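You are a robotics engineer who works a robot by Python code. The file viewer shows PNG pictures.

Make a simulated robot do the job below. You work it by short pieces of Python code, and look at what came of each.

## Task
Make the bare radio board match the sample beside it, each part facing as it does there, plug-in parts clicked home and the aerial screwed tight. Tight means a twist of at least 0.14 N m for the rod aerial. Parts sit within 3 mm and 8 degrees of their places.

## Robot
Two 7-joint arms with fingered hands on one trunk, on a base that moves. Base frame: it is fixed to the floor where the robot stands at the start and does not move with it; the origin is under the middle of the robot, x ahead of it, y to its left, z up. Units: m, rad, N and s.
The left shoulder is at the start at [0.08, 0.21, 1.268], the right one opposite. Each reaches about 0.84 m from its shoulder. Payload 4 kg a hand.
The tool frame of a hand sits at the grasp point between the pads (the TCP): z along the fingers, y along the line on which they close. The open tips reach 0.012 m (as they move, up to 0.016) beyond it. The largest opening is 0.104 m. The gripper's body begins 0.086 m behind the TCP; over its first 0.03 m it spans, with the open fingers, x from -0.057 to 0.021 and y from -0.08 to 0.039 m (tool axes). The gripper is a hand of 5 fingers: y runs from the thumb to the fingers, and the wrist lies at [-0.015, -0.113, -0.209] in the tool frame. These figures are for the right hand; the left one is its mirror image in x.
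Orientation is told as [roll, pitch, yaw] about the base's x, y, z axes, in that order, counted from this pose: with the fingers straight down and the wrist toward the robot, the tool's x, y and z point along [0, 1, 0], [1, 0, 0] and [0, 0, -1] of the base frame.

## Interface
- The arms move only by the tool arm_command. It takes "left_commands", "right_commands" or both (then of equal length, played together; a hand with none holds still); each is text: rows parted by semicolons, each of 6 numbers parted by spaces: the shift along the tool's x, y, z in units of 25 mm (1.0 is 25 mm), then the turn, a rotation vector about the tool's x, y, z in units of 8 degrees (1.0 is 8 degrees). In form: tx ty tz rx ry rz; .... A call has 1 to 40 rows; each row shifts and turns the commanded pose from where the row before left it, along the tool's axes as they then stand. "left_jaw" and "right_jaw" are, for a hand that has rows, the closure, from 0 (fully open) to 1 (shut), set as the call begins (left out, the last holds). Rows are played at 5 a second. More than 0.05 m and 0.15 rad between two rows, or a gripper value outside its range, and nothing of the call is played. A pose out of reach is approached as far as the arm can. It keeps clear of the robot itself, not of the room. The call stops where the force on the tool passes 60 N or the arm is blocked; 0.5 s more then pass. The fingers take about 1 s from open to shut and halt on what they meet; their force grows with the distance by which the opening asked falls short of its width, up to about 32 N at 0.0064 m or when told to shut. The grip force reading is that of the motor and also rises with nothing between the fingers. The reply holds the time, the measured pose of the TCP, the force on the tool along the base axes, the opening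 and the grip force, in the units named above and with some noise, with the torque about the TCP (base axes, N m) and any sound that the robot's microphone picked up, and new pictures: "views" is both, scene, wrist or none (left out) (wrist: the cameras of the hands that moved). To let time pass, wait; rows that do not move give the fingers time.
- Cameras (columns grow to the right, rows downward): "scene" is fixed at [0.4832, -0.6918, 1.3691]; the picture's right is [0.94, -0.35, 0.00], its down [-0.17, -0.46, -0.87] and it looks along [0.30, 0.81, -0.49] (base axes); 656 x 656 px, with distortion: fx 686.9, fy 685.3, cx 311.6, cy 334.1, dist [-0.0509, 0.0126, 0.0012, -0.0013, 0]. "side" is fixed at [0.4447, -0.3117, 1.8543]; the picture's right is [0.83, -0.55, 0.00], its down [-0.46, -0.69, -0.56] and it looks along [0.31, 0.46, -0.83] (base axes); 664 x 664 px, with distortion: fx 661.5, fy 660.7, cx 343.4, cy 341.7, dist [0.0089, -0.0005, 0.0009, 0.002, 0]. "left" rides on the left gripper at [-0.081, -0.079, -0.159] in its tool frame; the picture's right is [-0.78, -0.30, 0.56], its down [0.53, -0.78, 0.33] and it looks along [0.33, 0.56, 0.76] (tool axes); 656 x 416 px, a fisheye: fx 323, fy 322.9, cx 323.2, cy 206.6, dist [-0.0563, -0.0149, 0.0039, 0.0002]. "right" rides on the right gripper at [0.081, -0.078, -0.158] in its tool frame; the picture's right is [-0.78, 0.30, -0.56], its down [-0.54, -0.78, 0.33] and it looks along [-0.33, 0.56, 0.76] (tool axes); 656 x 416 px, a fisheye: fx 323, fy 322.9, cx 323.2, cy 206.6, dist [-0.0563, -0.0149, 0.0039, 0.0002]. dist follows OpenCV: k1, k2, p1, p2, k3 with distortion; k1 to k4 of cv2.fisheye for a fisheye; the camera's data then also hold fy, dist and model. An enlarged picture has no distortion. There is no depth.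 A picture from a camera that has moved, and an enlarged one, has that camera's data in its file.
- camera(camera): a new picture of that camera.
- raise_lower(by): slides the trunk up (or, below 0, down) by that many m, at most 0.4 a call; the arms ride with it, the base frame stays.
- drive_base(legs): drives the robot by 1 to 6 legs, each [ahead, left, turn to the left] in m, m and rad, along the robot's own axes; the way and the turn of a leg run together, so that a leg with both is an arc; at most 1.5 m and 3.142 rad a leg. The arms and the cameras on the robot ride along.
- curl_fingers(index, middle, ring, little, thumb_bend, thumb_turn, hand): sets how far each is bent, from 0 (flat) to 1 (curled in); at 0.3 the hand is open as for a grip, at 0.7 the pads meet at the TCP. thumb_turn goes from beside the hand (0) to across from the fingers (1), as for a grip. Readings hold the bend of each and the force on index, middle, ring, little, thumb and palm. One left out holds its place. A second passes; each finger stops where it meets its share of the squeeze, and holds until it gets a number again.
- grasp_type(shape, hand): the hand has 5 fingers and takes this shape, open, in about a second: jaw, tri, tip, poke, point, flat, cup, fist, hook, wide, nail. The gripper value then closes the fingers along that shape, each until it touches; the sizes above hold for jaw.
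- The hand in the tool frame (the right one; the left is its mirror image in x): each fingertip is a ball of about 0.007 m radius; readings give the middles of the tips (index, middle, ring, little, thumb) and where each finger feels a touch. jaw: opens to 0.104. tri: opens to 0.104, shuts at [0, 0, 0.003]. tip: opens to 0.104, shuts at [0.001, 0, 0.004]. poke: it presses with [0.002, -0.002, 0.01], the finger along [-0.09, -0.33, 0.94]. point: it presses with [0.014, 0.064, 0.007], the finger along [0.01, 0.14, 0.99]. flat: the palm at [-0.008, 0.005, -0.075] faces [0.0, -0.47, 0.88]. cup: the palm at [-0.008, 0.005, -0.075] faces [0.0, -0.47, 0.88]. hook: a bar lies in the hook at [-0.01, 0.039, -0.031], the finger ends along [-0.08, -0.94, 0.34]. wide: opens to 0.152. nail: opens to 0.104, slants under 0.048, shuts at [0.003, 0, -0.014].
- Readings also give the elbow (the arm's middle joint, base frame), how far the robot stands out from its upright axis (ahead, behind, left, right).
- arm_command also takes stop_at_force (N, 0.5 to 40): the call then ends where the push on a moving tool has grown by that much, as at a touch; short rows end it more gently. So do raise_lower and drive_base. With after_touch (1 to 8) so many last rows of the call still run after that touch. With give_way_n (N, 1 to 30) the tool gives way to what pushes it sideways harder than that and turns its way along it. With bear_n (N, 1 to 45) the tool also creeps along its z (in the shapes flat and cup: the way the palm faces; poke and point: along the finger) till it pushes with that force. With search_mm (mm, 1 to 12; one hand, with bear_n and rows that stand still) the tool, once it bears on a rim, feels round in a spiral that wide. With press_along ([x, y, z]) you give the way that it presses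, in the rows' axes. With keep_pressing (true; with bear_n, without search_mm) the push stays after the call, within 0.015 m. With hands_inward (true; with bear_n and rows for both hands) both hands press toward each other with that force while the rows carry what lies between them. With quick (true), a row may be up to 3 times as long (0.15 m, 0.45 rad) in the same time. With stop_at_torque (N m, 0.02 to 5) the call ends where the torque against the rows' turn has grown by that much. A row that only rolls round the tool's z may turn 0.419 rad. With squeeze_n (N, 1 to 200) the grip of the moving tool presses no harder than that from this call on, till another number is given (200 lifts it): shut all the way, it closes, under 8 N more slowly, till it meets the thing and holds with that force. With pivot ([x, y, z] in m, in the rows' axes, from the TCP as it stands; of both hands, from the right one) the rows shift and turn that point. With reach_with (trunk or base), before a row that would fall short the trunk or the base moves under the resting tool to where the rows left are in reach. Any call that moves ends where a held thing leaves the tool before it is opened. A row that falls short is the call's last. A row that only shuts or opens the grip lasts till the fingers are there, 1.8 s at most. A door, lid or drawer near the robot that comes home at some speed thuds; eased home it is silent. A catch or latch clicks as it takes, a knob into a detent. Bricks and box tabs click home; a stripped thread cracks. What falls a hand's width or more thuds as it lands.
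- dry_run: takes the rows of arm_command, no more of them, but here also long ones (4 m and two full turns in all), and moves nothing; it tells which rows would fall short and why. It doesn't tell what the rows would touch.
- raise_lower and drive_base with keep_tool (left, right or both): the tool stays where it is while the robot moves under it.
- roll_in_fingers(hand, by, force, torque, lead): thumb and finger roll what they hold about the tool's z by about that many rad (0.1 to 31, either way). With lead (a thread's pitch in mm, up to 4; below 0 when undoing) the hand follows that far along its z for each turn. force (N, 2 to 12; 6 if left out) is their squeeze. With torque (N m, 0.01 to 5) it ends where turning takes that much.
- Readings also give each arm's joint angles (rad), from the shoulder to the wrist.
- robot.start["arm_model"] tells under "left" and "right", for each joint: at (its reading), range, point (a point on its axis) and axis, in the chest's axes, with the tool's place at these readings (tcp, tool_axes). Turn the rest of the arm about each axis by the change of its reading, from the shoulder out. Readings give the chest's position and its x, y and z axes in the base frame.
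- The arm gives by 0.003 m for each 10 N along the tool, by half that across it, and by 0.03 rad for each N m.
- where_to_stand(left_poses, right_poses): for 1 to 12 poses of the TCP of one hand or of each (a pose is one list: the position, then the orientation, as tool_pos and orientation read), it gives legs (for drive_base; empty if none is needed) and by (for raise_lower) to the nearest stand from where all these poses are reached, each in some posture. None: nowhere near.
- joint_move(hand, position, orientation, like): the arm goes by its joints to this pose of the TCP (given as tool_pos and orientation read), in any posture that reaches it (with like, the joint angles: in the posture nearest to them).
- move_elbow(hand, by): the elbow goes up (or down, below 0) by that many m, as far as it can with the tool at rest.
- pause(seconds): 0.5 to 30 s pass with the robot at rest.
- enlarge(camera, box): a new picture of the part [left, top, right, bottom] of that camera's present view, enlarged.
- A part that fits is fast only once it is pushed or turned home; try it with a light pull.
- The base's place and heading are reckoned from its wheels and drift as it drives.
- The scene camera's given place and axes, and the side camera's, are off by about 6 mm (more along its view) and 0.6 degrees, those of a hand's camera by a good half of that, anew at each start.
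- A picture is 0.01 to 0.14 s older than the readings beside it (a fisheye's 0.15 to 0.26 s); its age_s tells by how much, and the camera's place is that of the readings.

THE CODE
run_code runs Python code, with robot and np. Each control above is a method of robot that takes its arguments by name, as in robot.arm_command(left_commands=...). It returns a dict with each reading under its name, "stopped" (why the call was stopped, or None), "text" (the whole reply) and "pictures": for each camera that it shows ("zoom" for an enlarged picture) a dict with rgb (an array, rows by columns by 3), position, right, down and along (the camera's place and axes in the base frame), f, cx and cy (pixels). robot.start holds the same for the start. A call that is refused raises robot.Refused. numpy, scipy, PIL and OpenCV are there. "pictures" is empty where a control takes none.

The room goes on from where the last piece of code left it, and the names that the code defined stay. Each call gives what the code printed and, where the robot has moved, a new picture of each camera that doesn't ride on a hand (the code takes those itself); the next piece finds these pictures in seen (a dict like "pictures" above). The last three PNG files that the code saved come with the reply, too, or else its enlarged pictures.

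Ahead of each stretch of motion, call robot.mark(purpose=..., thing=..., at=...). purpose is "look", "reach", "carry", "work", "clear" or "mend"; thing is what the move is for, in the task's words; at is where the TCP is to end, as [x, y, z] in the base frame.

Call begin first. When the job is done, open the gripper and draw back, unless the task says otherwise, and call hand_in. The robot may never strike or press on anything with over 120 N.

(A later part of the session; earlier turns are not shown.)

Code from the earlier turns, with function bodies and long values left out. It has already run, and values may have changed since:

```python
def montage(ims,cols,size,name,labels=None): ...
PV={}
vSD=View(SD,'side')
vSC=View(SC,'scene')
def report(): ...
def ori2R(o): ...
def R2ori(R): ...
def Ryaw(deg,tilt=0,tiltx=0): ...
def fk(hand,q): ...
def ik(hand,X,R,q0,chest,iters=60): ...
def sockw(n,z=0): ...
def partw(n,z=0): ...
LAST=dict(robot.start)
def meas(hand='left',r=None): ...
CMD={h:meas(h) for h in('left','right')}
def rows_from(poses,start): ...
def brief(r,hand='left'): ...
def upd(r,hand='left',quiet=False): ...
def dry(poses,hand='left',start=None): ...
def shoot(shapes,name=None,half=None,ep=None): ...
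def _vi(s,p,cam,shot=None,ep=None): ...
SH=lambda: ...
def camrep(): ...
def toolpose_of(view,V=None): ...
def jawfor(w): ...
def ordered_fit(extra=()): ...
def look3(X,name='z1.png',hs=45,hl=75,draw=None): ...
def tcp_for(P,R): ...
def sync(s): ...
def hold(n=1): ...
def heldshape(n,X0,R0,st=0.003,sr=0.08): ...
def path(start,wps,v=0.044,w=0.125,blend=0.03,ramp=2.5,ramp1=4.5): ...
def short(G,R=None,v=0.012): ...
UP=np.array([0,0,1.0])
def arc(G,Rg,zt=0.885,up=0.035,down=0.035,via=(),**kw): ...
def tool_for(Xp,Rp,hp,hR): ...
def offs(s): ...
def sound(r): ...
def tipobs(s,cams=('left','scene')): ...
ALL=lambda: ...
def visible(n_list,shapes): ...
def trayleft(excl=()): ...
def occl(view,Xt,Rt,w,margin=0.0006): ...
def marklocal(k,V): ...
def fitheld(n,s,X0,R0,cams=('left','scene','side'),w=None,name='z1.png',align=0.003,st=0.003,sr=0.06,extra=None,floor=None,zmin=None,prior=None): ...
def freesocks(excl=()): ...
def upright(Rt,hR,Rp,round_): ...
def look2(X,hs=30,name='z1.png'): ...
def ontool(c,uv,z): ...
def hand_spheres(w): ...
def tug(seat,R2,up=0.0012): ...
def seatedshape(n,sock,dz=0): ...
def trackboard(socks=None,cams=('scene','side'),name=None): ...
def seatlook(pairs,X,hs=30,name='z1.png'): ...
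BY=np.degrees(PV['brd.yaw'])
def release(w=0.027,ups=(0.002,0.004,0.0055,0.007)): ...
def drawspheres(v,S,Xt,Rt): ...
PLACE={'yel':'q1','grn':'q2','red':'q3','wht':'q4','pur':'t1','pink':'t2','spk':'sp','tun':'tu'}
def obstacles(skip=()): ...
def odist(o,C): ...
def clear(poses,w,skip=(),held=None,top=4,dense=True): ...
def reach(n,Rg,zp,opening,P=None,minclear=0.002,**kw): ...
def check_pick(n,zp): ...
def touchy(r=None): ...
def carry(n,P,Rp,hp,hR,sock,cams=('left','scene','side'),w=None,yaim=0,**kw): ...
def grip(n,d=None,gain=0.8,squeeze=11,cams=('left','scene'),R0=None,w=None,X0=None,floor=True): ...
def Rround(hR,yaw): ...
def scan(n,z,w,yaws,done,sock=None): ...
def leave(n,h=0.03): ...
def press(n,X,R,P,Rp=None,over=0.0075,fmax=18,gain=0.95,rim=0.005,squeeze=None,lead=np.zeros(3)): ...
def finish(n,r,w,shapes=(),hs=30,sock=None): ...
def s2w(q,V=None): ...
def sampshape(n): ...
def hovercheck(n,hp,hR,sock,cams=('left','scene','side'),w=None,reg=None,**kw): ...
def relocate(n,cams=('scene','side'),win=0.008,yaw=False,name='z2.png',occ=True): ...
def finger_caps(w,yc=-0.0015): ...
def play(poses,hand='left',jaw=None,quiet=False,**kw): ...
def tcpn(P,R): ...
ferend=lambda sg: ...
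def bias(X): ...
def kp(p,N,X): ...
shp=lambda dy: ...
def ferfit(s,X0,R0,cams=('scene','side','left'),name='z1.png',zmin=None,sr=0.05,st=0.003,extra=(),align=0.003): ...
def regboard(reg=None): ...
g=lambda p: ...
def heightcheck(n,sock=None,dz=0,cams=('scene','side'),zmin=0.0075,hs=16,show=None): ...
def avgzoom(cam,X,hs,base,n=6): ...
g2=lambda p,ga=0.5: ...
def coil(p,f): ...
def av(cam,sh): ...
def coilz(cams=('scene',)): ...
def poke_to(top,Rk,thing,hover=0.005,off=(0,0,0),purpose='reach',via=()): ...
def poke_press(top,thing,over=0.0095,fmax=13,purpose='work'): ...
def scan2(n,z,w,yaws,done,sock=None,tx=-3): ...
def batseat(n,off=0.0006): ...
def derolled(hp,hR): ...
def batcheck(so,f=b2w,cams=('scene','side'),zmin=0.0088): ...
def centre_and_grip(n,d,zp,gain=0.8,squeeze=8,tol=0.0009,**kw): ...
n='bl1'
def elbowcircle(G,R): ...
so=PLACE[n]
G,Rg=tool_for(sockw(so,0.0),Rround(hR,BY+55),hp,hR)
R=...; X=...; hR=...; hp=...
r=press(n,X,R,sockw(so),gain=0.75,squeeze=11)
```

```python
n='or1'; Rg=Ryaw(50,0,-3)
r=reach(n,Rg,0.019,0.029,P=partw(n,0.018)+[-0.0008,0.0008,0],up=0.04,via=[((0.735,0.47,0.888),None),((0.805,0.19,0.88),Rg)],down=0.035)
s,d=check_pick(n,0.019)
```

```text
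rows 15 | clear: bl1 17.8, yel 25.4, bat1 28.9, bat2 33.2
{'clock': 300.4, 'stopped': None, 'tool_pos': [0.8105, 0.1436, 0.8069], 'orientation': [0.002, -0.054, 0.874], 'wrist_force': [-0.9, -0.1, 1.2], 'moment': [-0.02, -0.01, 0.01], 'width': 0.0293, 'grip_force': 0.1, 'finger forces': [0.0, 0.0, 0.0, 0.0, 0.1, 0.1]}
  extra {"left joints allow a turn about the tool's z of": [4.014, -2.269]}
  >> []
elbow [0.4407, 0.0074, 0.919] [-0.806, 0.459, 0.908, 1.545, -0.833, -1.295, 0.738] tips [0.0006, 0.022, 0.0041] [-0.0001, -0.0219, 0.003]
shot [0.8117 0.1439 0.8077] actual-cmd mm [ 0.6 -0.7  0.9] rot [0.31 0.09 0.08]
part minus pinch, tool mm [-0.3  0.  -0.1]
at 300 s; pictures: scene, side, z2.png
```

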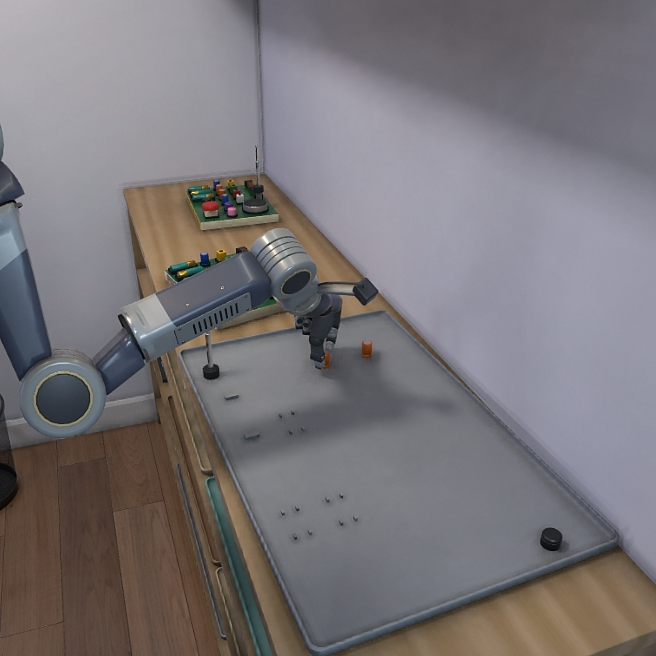

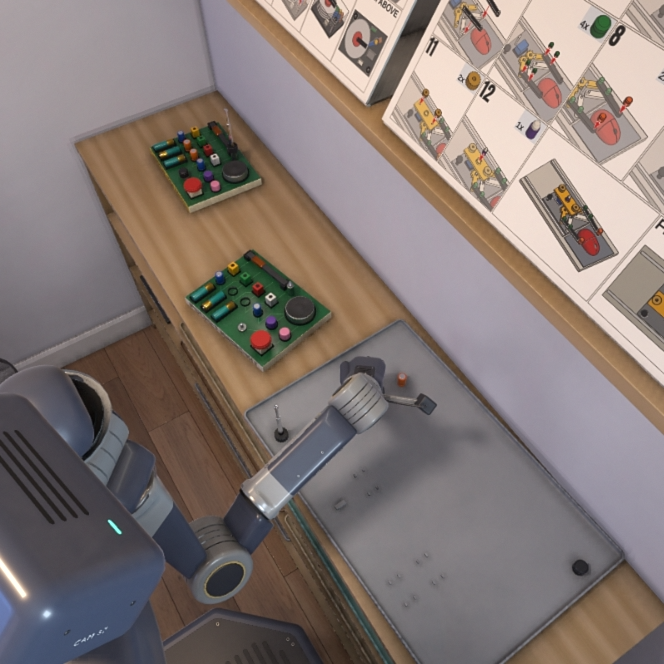

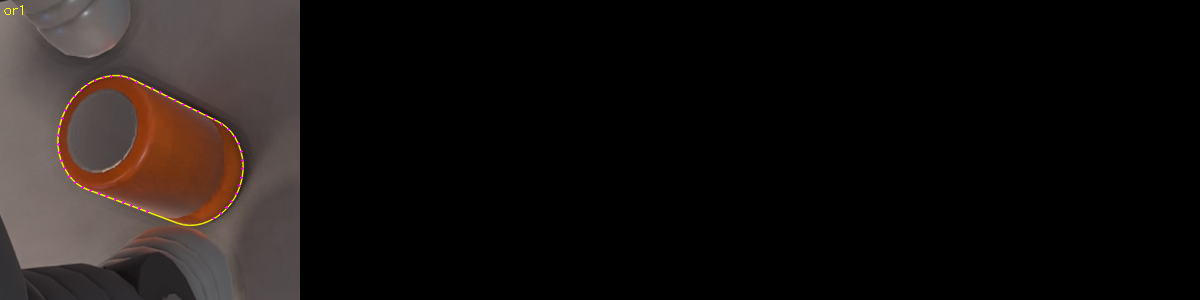

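```python
hp,hR=grip(n,d=None,squeeze=8); so=PLACE[n]
t=LAST['left_touch']; assert t[0] and t[4] and abs(hp[0])<0.0022
X,R,hp,hR=carry(n,sockw(so,0.008)+[-0.001,0,0],Rround(hR,BY+53),hp,hR,so,via=[((0.80,0.20,0.885),None),((0.735,0.46,0.885),Ryaw(BY+53,0,-3))],down=0.04)
```

```text
{'clock': 301.9, 'stopped': None, 'tool_pos': [0.8105, 0.1436, 0.8067], 'orientation': [0.004, -0.054, 0.874], 'wrist_force': [0.1, 0.0, 1.3], 'moment': [0.02, 0.01, 0.02], 'width': 0.0086, 'grip_force': 8.2, 'finger forces': [8.0, 0.0, 0.1, 0.0, 8.0, 0.0]}
  extra {'left_mean force': [0.13, 0.14, 0.37], 'left_touch': [[0.0008, 0.0052, 0.0034], None, None, None, [-0.0008, -0.0097, 0.0037]], 'right_mean force': [-0.08, 0.03, -0.08], "left joints allow a turn about the tool's z of": [4.014, -2.269]}
  >> []
  (align differs) scene [-0.0967 -0.6126] [ 1.0533 -0.9028]
held or1 base [0.8114 0.1429 0.7855] tilt/yaw [-0.4  0.2  0. ] in tool mm [-0.5 -2.5 21.5] sd [0.18, 0.41, 0.27] [0.5, 0.4, 3.3]
shot [0.8119 0.1441 0.8072] actual-cmd mm [ 0.8 -0.4  0.4] rot [0.33 0.1  0.06]
rows 15 | clear: h2 11.4, bl1 12.1, bat1 12.8, grn 13.1
{'clock': 305.9, 'stopped': None, 'tool_pos': [0.7235, 0.5057, 0.8337], 'orientation': [0.005, -0.068, 1.128], 'wrist_force': [0.2, -0.7, -1.2], 'moment': [-0.02, 0.01, 0.01], 'width': 0.0085, 'grip_force': 7.8, 'finger forces': [8.0, 0.0, 0.1, 0.0, 7.9, 0.1]}
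  extra {'left_touch': [[-0.0011, 0.0068, 0.0037], None, None, None, [-0.0015, -0.0092, 0.0037]], "left joints allow a turn about the tool's z of": [2.094, -1.745]}
  >> []
elbow [0.556, 0.123, 0.9629] [0.164, 0.723, 1.018, 1.379, -0.572, -1.056, -0.061]
shot [0.7241 0.5072 0.8343] actual-cmd mm [ 2.2 -0.7  2.5] rot [ 0.18 -0.35 -0.01]
  (align differs) scene [0.2089 0.0363] [ 1.0129 -0.6735]
held or1 base [0.7247 0.5063 0.812 ] tilt/yaw [-0.4 -0.9 15. ] in tool mm [-1.  -1.9 22.4] sd [0.07, 0.2, 0.16] [0.5, 0.4, 3.2]
from socket (board axes, mm) [ 1.86 -0.77  9.84] board yaw 11.5
at 306 s; pictures: scene, side, z3.png, z2.png, z1.png
```

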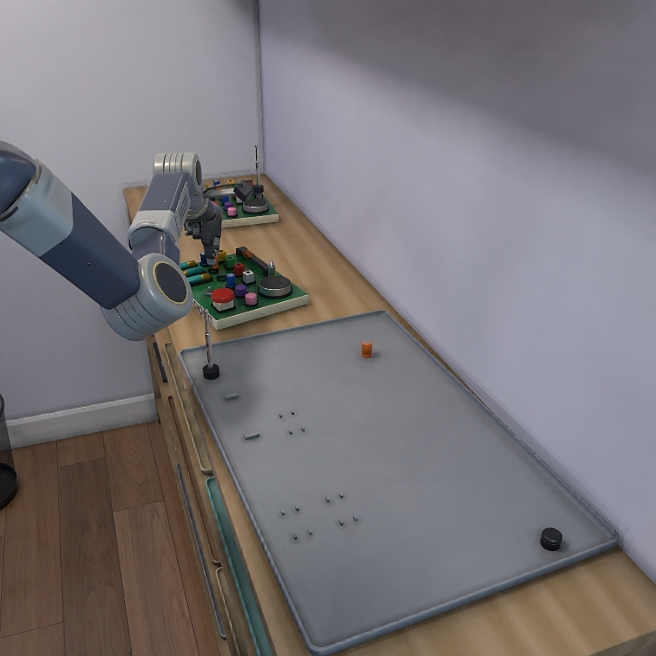

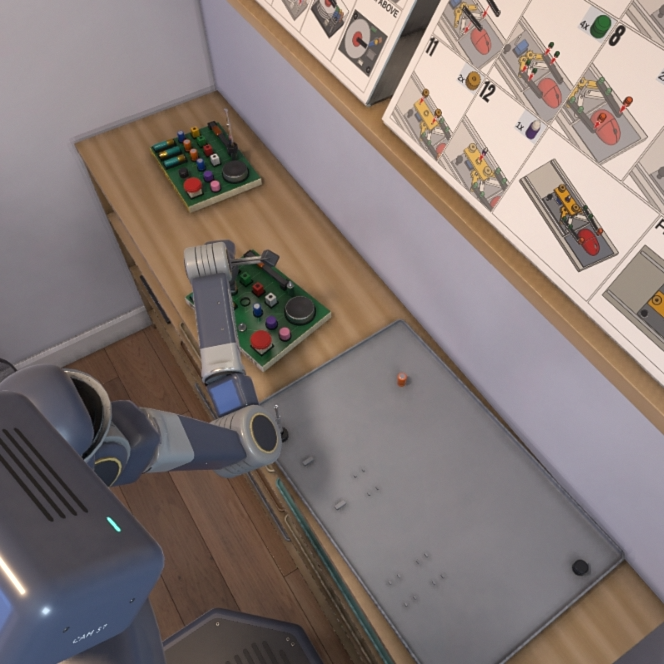

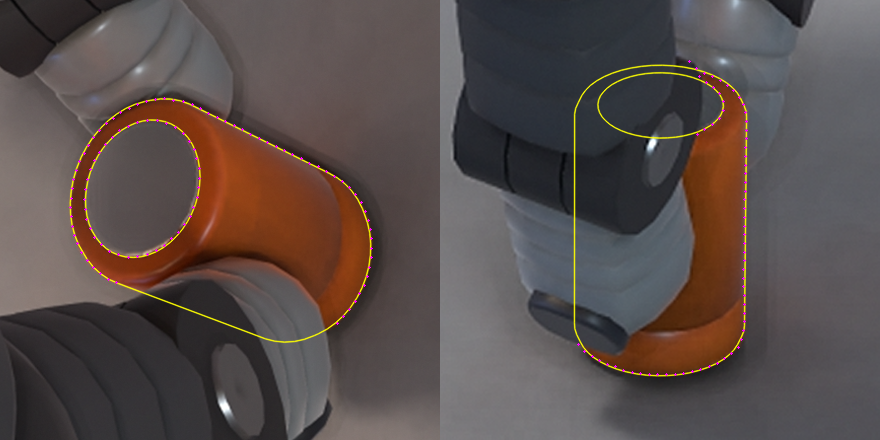

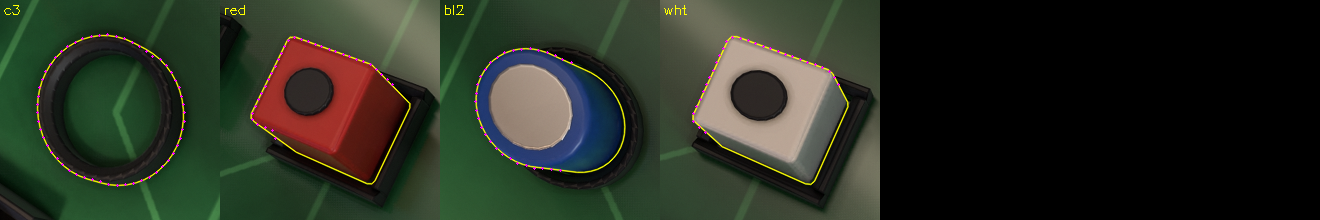

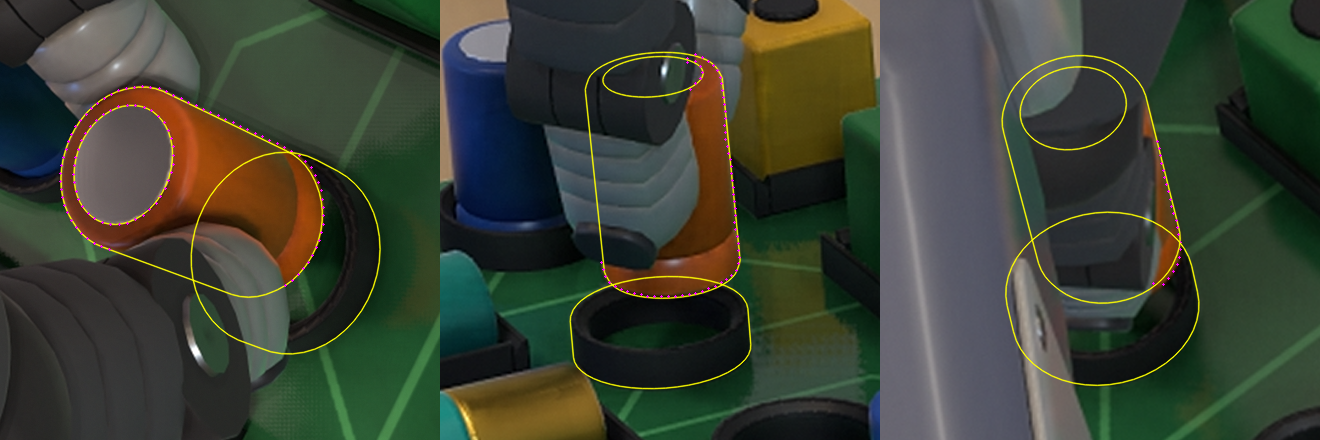

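```python
r=press(n,X,R,sockw(so),gain=0.75,squeeze=11)
finish(n,r,0.024)
```

```text
{'clock': 308.2, 'stopped': None, 'tool_pos': [0.722, 0.5082, 0.8222], 'orientation': [0.016, -0.074, 1.128], 'wrist_force': [1.8, 0.3, 8.5], 'moment': [0.01, -0.02, -0.02], 'width': 0.0079, 'grip_force': 10.6, 'finger forces': [13.2, 0.0, 0.0, 0.0, 12.0, 0.0]}
  extra {'left_touch': [[0.0004, 0.0078, 0.0035], None, None, None, [-0.0014, -0.0093, 0.0029]], "left joints allow a turn about the tool's z of": [2.094, -1.745], 'heard': 'snap'}
  >> ['heard: snap']
seat z expected 0.8246 now 0.8222
released 0.0249 [0.0, 0.0, 0.0, 0.0, 0.0, 0.0] [0.4, -0.2, 0.3] [0.7211, 0.5065, 0.8231] HEARD None 309.5
at 309 s; pictures: scene, side, z1.png
```

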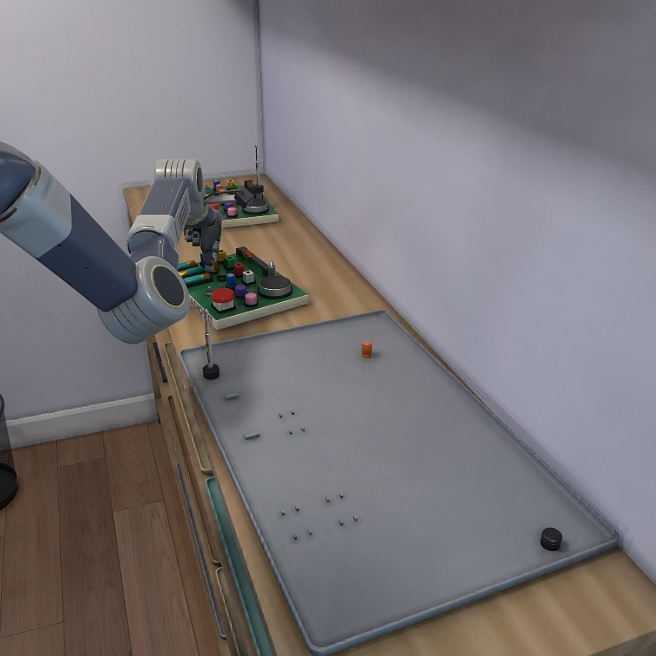

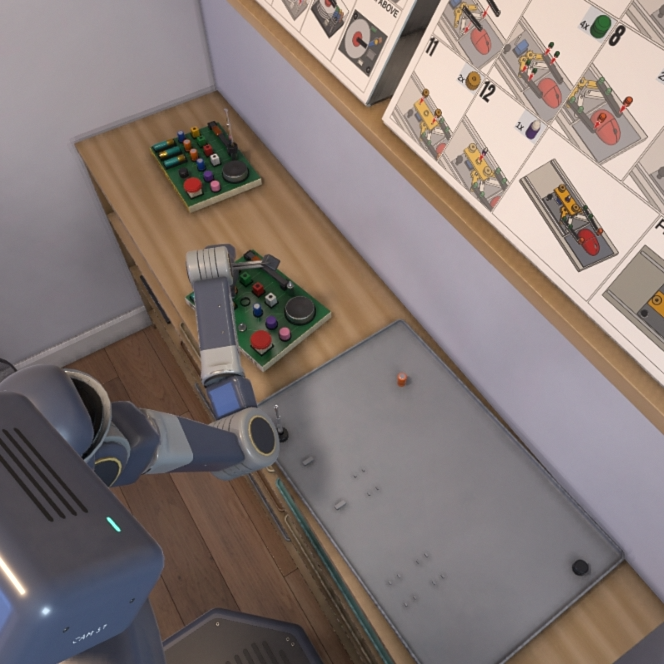

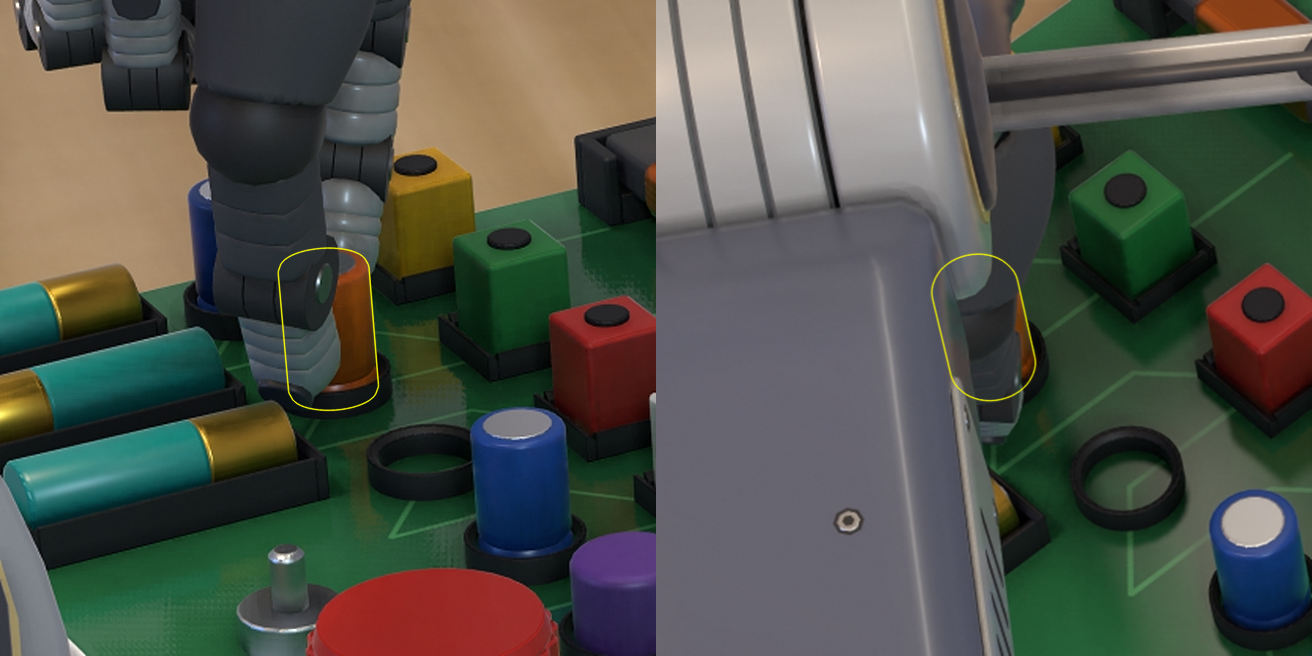

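```python
n='or2'; Rg=Ryaw(48,0,-3)
r=reach(n,Rg,0.019,0.029,P=partw(n,0.018)+[-0.0008,0.0008,0],up=0.04,via=[((0.755,0.44,0.888),None),((0.865,0.195,0.88),Rg)],down=0.035)
s,d=check_pick(n,0.019)
```

```text
rows 15 | clear: or1 19.8, bl1 25.5, grn 25.7, bat3 29.2
{'clock': 313.5, 'stopped': None, 'tool_pos': [0.8857, 0.1498, 0.8086], 'orientation': [0.002, -0.055, 0.839], 'wrist_force': [0.2, 0.2, -0.1], 'moment': [0.0, 0.0, 0.0], 'width': 0.0297, 'grip_force': 0.1, 'finger forces': [0.0, 0.1, 0.0, 0.1, 0.0, 0.0]}
  extra {"left joints allow a turn about the tool's z of": [2.618, -1.396]}
  >> []
elbow [0.5035, 0.001, 0.9466] [-0.578, 0.674, 0.819, 1.246, -0.915, -1.168, 0.7] tips [0.0, 0.0219, 0.0042] [-0.0006, -0.023, 0.0034]
shot [0.8859 0.1487 0.8094] actual-cmd mm [ 1.2 -0.9  2.6] rot [0.27 0.03 0.01]
part minus pinch, tool mm [ 0.4 -0.3  1.6]
at 314 s; pictures: scene, side, z2.png
```

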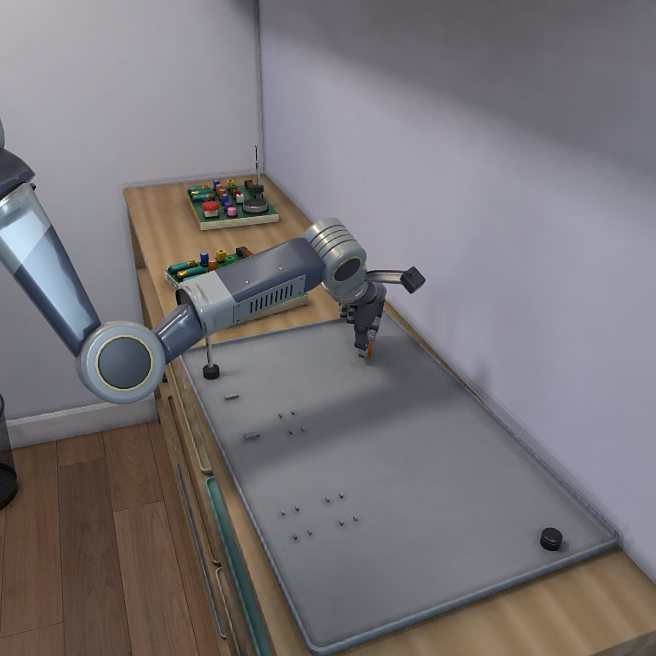

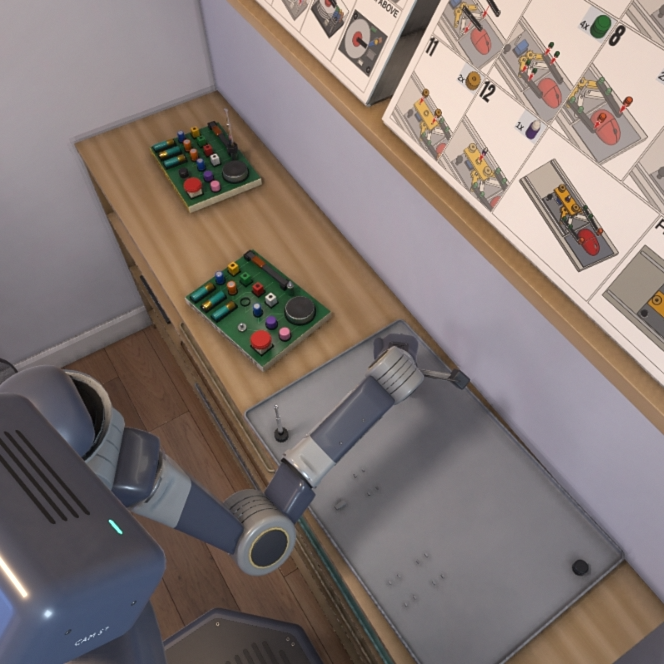

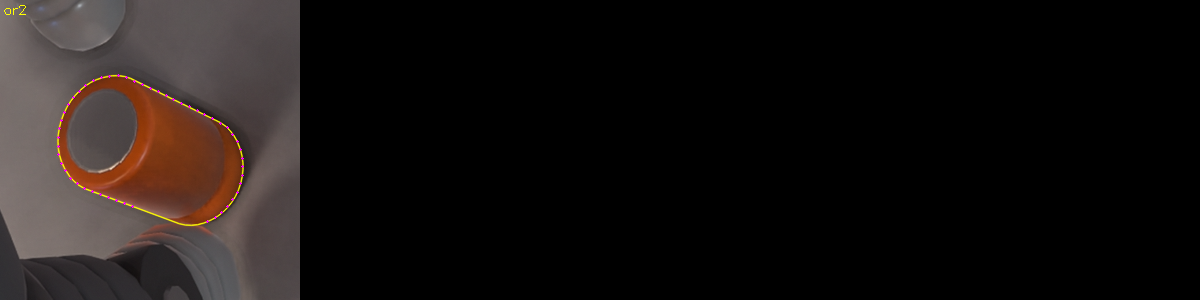

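```python
hp,hR=grip(n,d=d*[0.5,0,1],gain=0.8,squeeze=8); so=PLACE[n]
t=LAST['left_touch']; assert t[0] and t[4] and abs(hp[0])<0.0022
X,R,hp,hR=carry(n,sockw(so,0.008)+[-0.0018,0.0004,0],Rround(hR,BY+51),hp,hR,so,via=[((0.86,0.20,0.885),None),((0.748,0.425,0.888),Ryaw(BY+51,0,-3))],down=0.04)
```

```text
{'clock': 315.3, 'stopped': None, 'tool_pos': [0.8862, 0.1503, 0.8081], 'orientation': [0.002, -0.055, 0.839], 'wrist_force': [-0.6, 0.4, 0.7], 'moment': [-0.01, 0.0, -0.01], 'width': 0.0117, 'grip_force': 8.3, 'finger forces': [6.2, 0.1, 0.0, 0.0, 6.2, 0.0]}
  extra {'left_mean force': [0.08, -0.09, 0.11], 'left_touch': [[-0.0008, 0.0073, 0.0037], None, None, None, [-0.0003, -0.0083, 0.0034]], 'right_mean force': [-0.1, 0.19, -0.09], "left joints allow a turn about the tool's z of": [2.618, -1.396]}
  >> []
  (align differs) scene [ 0.1875 -0.4626] [-1.9854  1.5227]
held or2 base [0.8862 0.1497 0.7856] tilt/yaw [ 0.  -0.1  0.3] in tool mm [-0.2 -1.4 22.6] sd [0.21, 0.41, 0.27] [0.5, 0.4, 3.2]
shot [0.8863 0.1499 0.8082] actual-cmd mm [1.8 0.2 2.7] rot [0.31 0.04 0.04]
rows 14 | clear: h3 10.7, bat3 12.5, or1 12.9, red 13.8
{'clock': 318.7, 'stopped': None, 'tool_pos': [0.7267, 0.4684, 0.8341], 'orientation': [0.003, -0.059, 1.093], 'wrist_force': [0.7, 0.7, 0.0], 'moment': [0.02, -0.01, 0.03], 'width': 0.0131, 'grip_force': 7.9, 'finger forces': [7.9, 0.0, 0.1, 0.0, 7.8, 0.1]}
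  extra {'left_touch': [[-0.0006, 0.0078, 0.0039], None, None, None, [-0.0005, -0.0074, 0.0029]], "left joints allow a turn about the tool's z of": [2.443, -2.094]}
  >> []
elbow [0.5413, 0.099, 0.9518] [0.045, 0.66, 1.035, 1.478, -0.552, -1.105, -0.035]
shot [0.7277 0.4686 0.8332] actual-cmd mm [-1.1 -0.6  0.3] rot [ 0.16 -0.17 -0.04]
  (align differs) side [-0.0618 -1.4207] [0. 0.]
held or2 base [0.7281 0.4689 0.8112] tilt/yaw [-0.5 -0.3 14.5] in tool mm [-0.4 -0.8 22.1] sd [0.07, 0.2, 0.15] [0.5, 0.4, 3.1]
from socket (board axes, mm) [-2.3   0.81  9.02] board yaw 11.5
at 319 s; pictures: scene, side, z3.png, z2.png, z1.png
```

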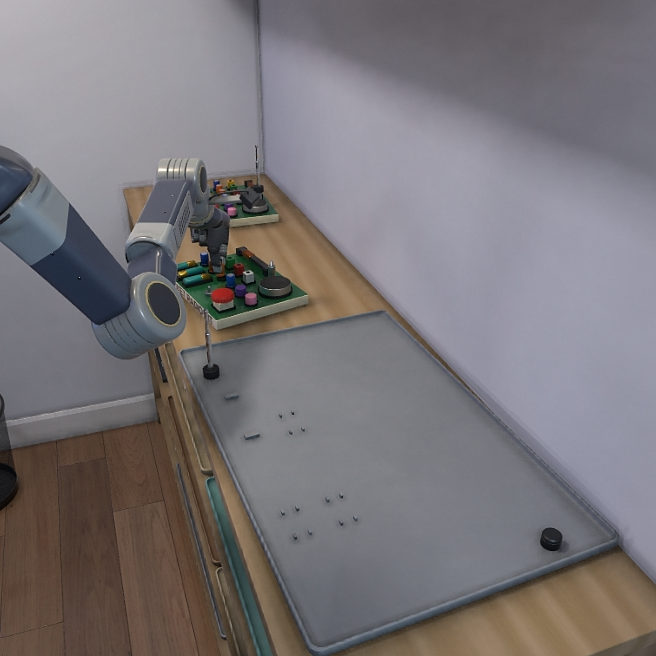

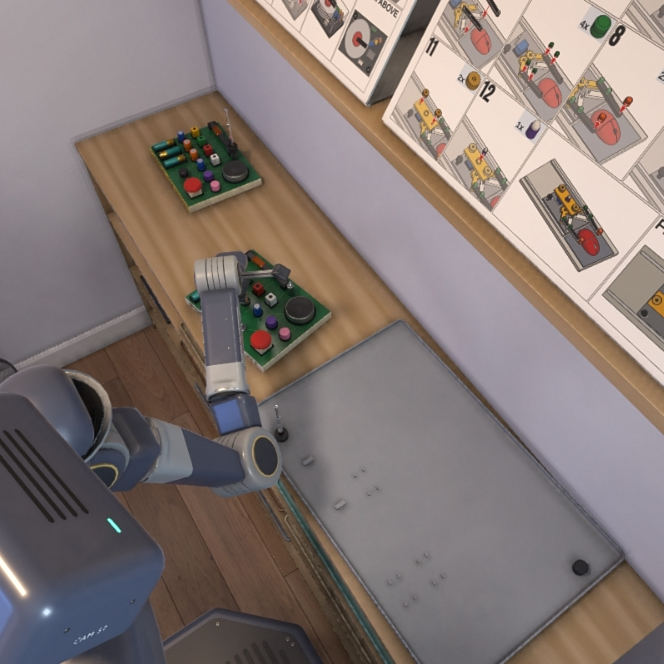

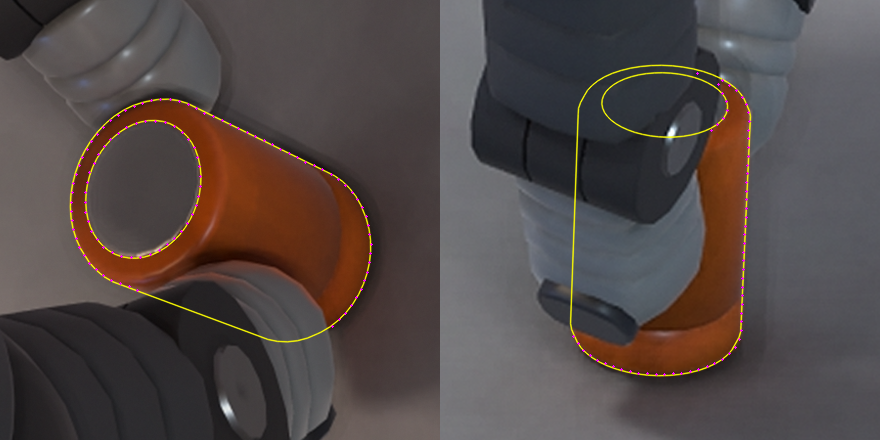

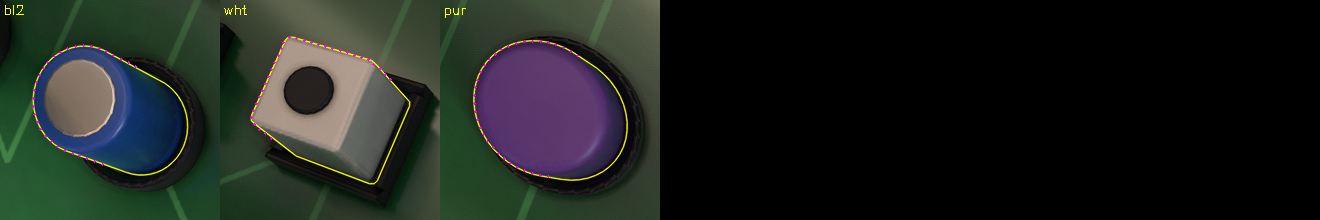

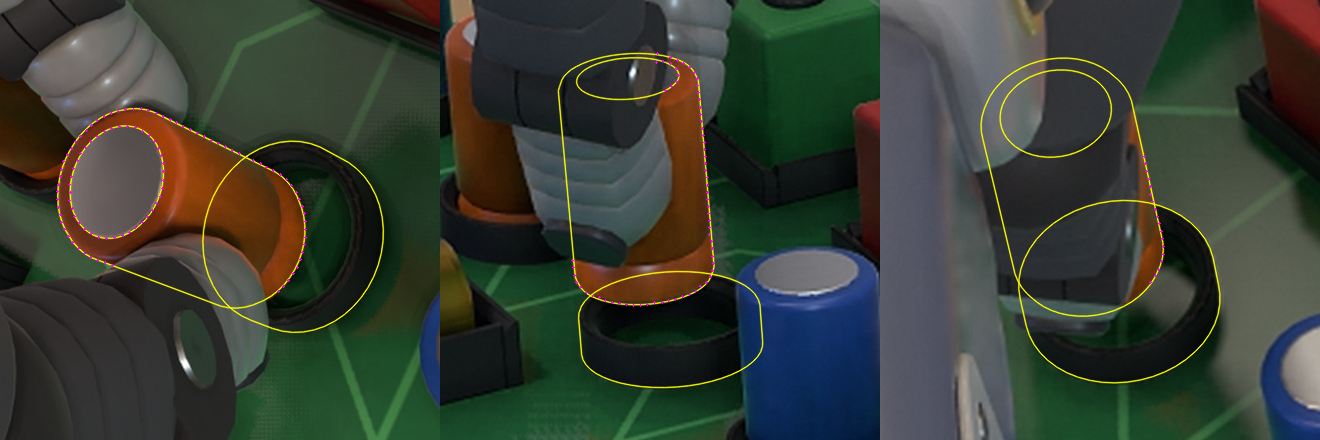

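```python
r=press(n,X,R,sockw(so),gain=0.8,squeeze=11)
finish(n,r,0.024)
```

```text
{'clock': 320.9, 'stopped': None, 'tool_pos': [0.7306, 0.4694, 0.8231], 'orientation': [0.011, -0.063, 1.093], 'wrist_force': [-1.4, -1.4, 8.5], 'moment': [0.0, 0.02, 0.02], 'width': 0.0112, 'grip_force': 11.4, 'finger forces': [10.1, 0.0, 0.0, 0.0, 12.2, 0.0]}
  extra {'left_touch': [[-0.0012, 0.0077, 0.0038], None, None, None, [0.0005, -0.0075, 0.0026]], "left joints allow a turn about the tool's z of": [2.443, -1.92], 'heard': 'snap'}
  >> ['heard: snap']
seat z expected 0.8242 now 0.8231
released 0.0226 [0.1, 0.0, 0.0, 0.0, 0.1, 0.0] [0.2, 0.3, 0.0] [0.7309, 0.4691, 0.8261] HEARD None 322.2
at 322 s; pictures: scene, side, z1.png
```

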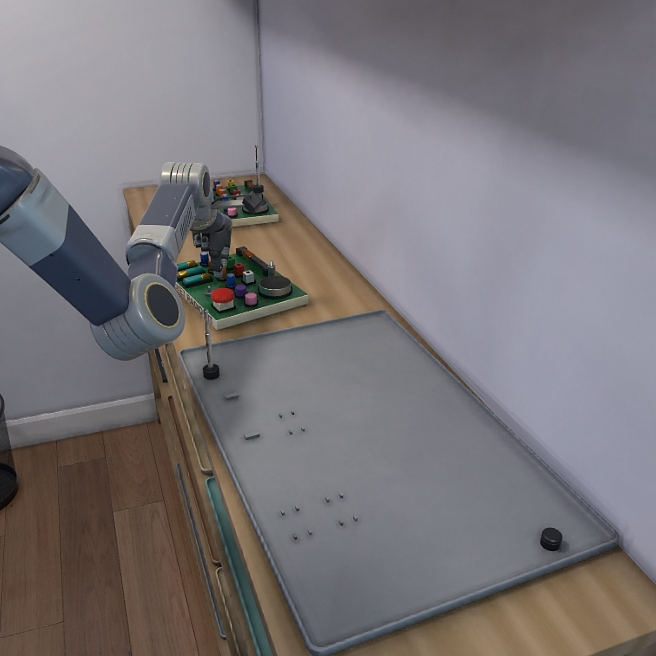

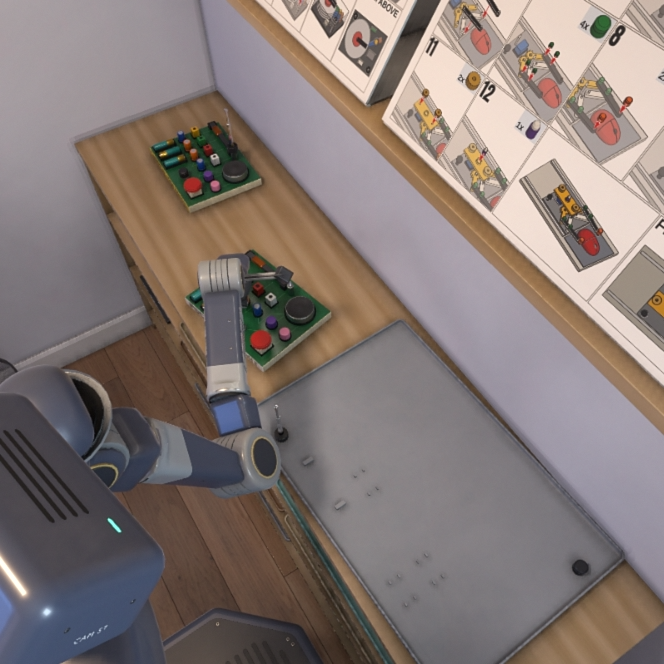

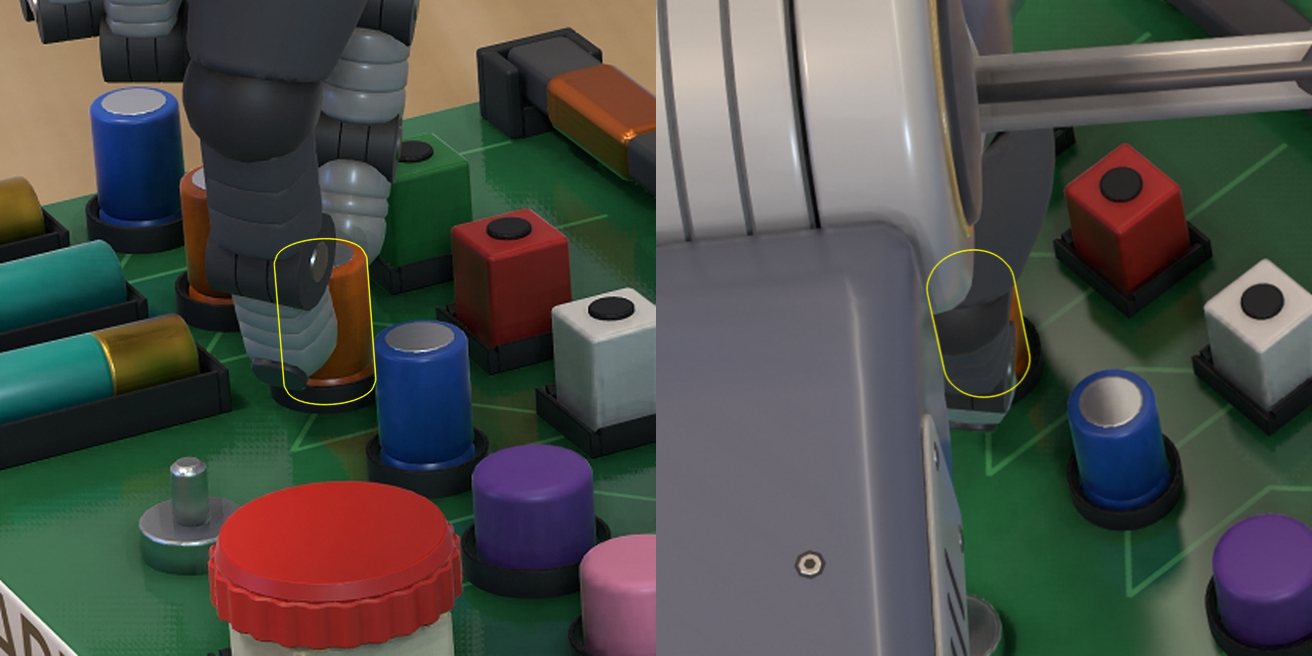

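```python
n='knob'; print(partw(n),PV['knob.a'],PV['knob.h'])
ims=[g2(avgzoom('scene',partw(n,0.008),24,vSC.cal(),4)),g2(avgzoom('side',partw(n,0.008),24,vSD.cal(),4)),g2(avgzoom('scene',s2w([-0.0598,-0.0246,0.015]),12,vSC.cal(),4)),g2(avgzoom('side',s2w([-0.0598,-0.0246,0.015]),12,vSD.cal(),4))]
montage(ims,2,600,'z1.png')
A,RA=CMD['left']
for yaw,tx in((-15,-3),(-25,-3),(-35,-3),(-45,-3),(-35,-8)):
    R=Ryaw(yaw,0,tx); G=tcp_for(partw(n,0.011),R)
    r=robot.dry_run(left_commands=rows_from([(A+UP*0.06,RA),(np.array([0.80,0.1,0.89]),Ryaw(10)),(G+UP*0.04,R),(G,R)],CMD['left'])); print(yaw,tx,clear([(G+UP*z,R) for z in(0,0.04)],0.036,skip=[n],top=1),r['text'][:330])
```

```text
[ 0.9143 -0.2818  0.7855] 0.010960318634687629 0.016170097766445988
-15 -3 wall 26.4 every row is in reach
left fingertips at the last pose, as now bent (base frame): [[0.935, -0.287, 0.798], [0.911, -0.272, 0.85], [0.913, -0.256, 0.859], [0.913, -0.245, 0.864], [0.897, -0.277, 0.797]]
-25 -3 wall 27.9 every row is in reach
left fingertips at the last pose, as now bent (base frame): [[0.933, -0.291, 0.798], [0.913, -0.271, 0.85], [0.917, -0.256, 0.859], [0.92, -0.245, 0.864], [0.898, -0.274, 0.797]]
-35 -3 wall 22.3 every row is in reach
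left fingertips at the last pose, as now bent (base frame): [[0.932, -0.294, 0.798], [0.915, -0.271, 0.85], [0.922, -0.257, 0.859], [0.926, -0.246, 0.864], [0.9, -0.271, 0.797]]
-45 -3 wall 17.9 every row is in reach
left fingertips at the last pose, as now bent (base frame): [[0.929, -0.296, 0.798], [0.917, -0.271, 0.85], [0.926, -0.258, 0.859], [0.932, -0.249, 0.864], [0.902, -0.269, 0.797]]
-35 -8 wall 28.8 every row is in reach
left fingertips at the last pose, as now bent (base frame): [[0.931, -0.294, 0.799], [0.911, -0.268, 0.849], [0.917, -0.254, 0.858], [0.921, -0.243, 0.863], [0.9, -0.271, 0.795]]
at 322 s; pictures: scene, side, z1.png
```

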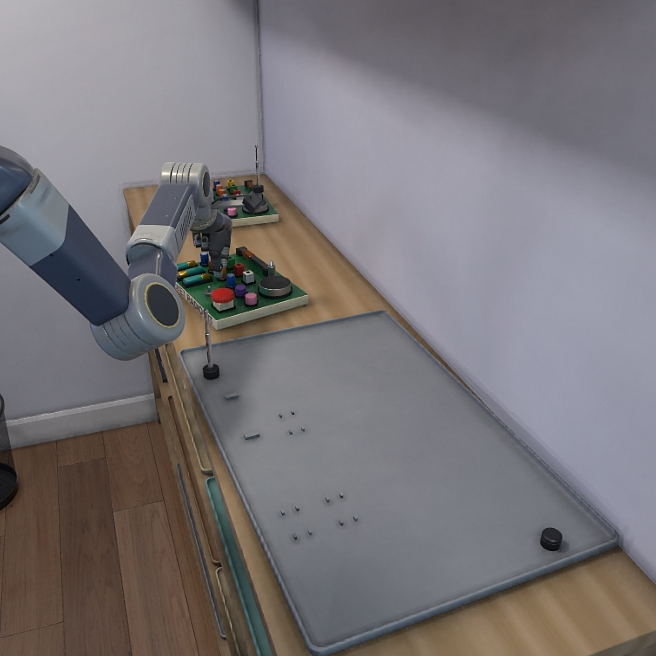

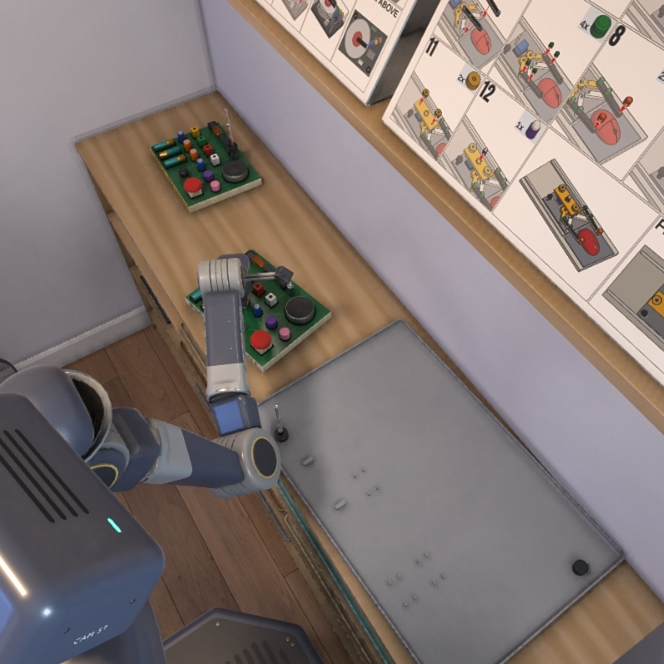

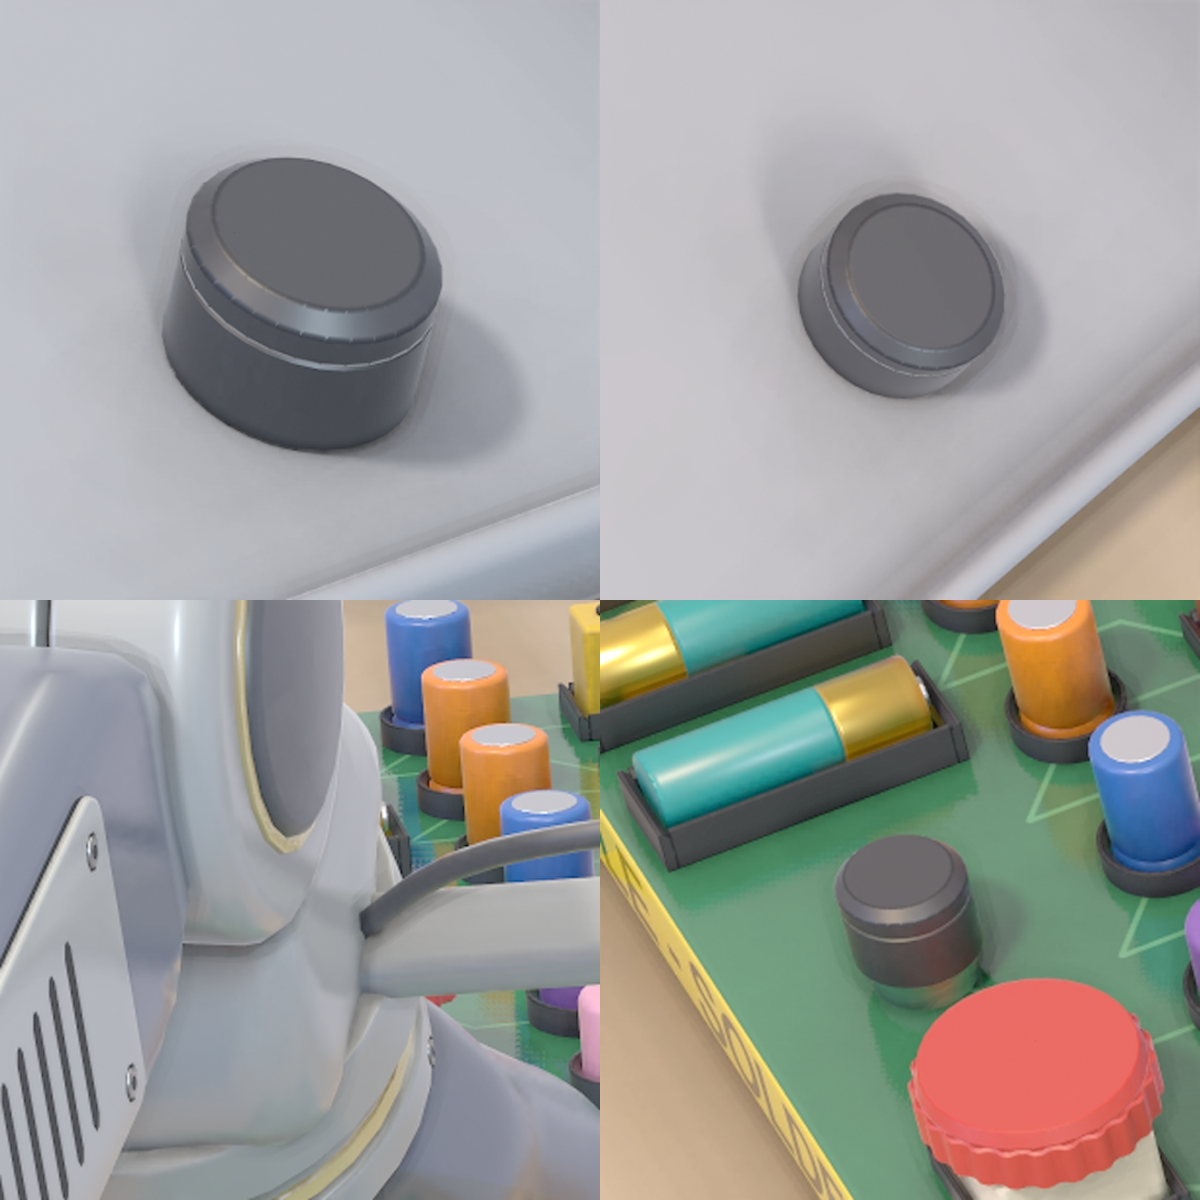

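```python
leave('or2',0.026)
Rg=Ryaw(-25,0,-2)
r=reach(n,Rg,0.0112,0.036,P=partw(n,0.0122),up=0.015,via=[((0.755,0.40,0.89),None),((0.82,0.10,0.89),None),((0.895,-0.245,0.865),Rg)],down=0.035)
s,d=check_pick(n,0.0112); print(LAST['chest position'])
```

```text
left or2 heard None
rows 23 | clear: wall 26.5, bl2 33.9, or2 36.6, red 39.0
{'clock': 328.5, 'stopped': None, 'tool_pos': [0.9161, -0.2834, 0.8003], 'orientation': [0.004, -0.034, -0.436], 'wrist_force': [0.3, -0.4, 0.3], 'moment': [0.03, 0.01, -0.02], 'width': 0.0333, 'grip_force': 0.2, 'finger forces': [0.0, 0.0, 0.0, 0.1, 0.0, 0.0]}
  extra {"left joints allow a turn about the tool's z of": [0.524, -0.349]}
  >> []
elbow [0.5528, -0.0656, 1.0393] [-0.71, 1.091, 0.454, 0.349, -0.522, -0.735, 0.178] tips [0.0, 0.0249, 0.0048] [0.0, -0.0246, 0.0025]
shot [ 0.9161 -0.2825  0.8007] actual-cmd mm [ 1.7 -0.7 -0.3] rot [ 0.28 -0.13 -0.15]
part minus pinch, tool mm [-0.2 -1.8  0.7]
[0.2865, -0.1019, 1.192]
at 328 s; pictures: scene, side, z2.png
```

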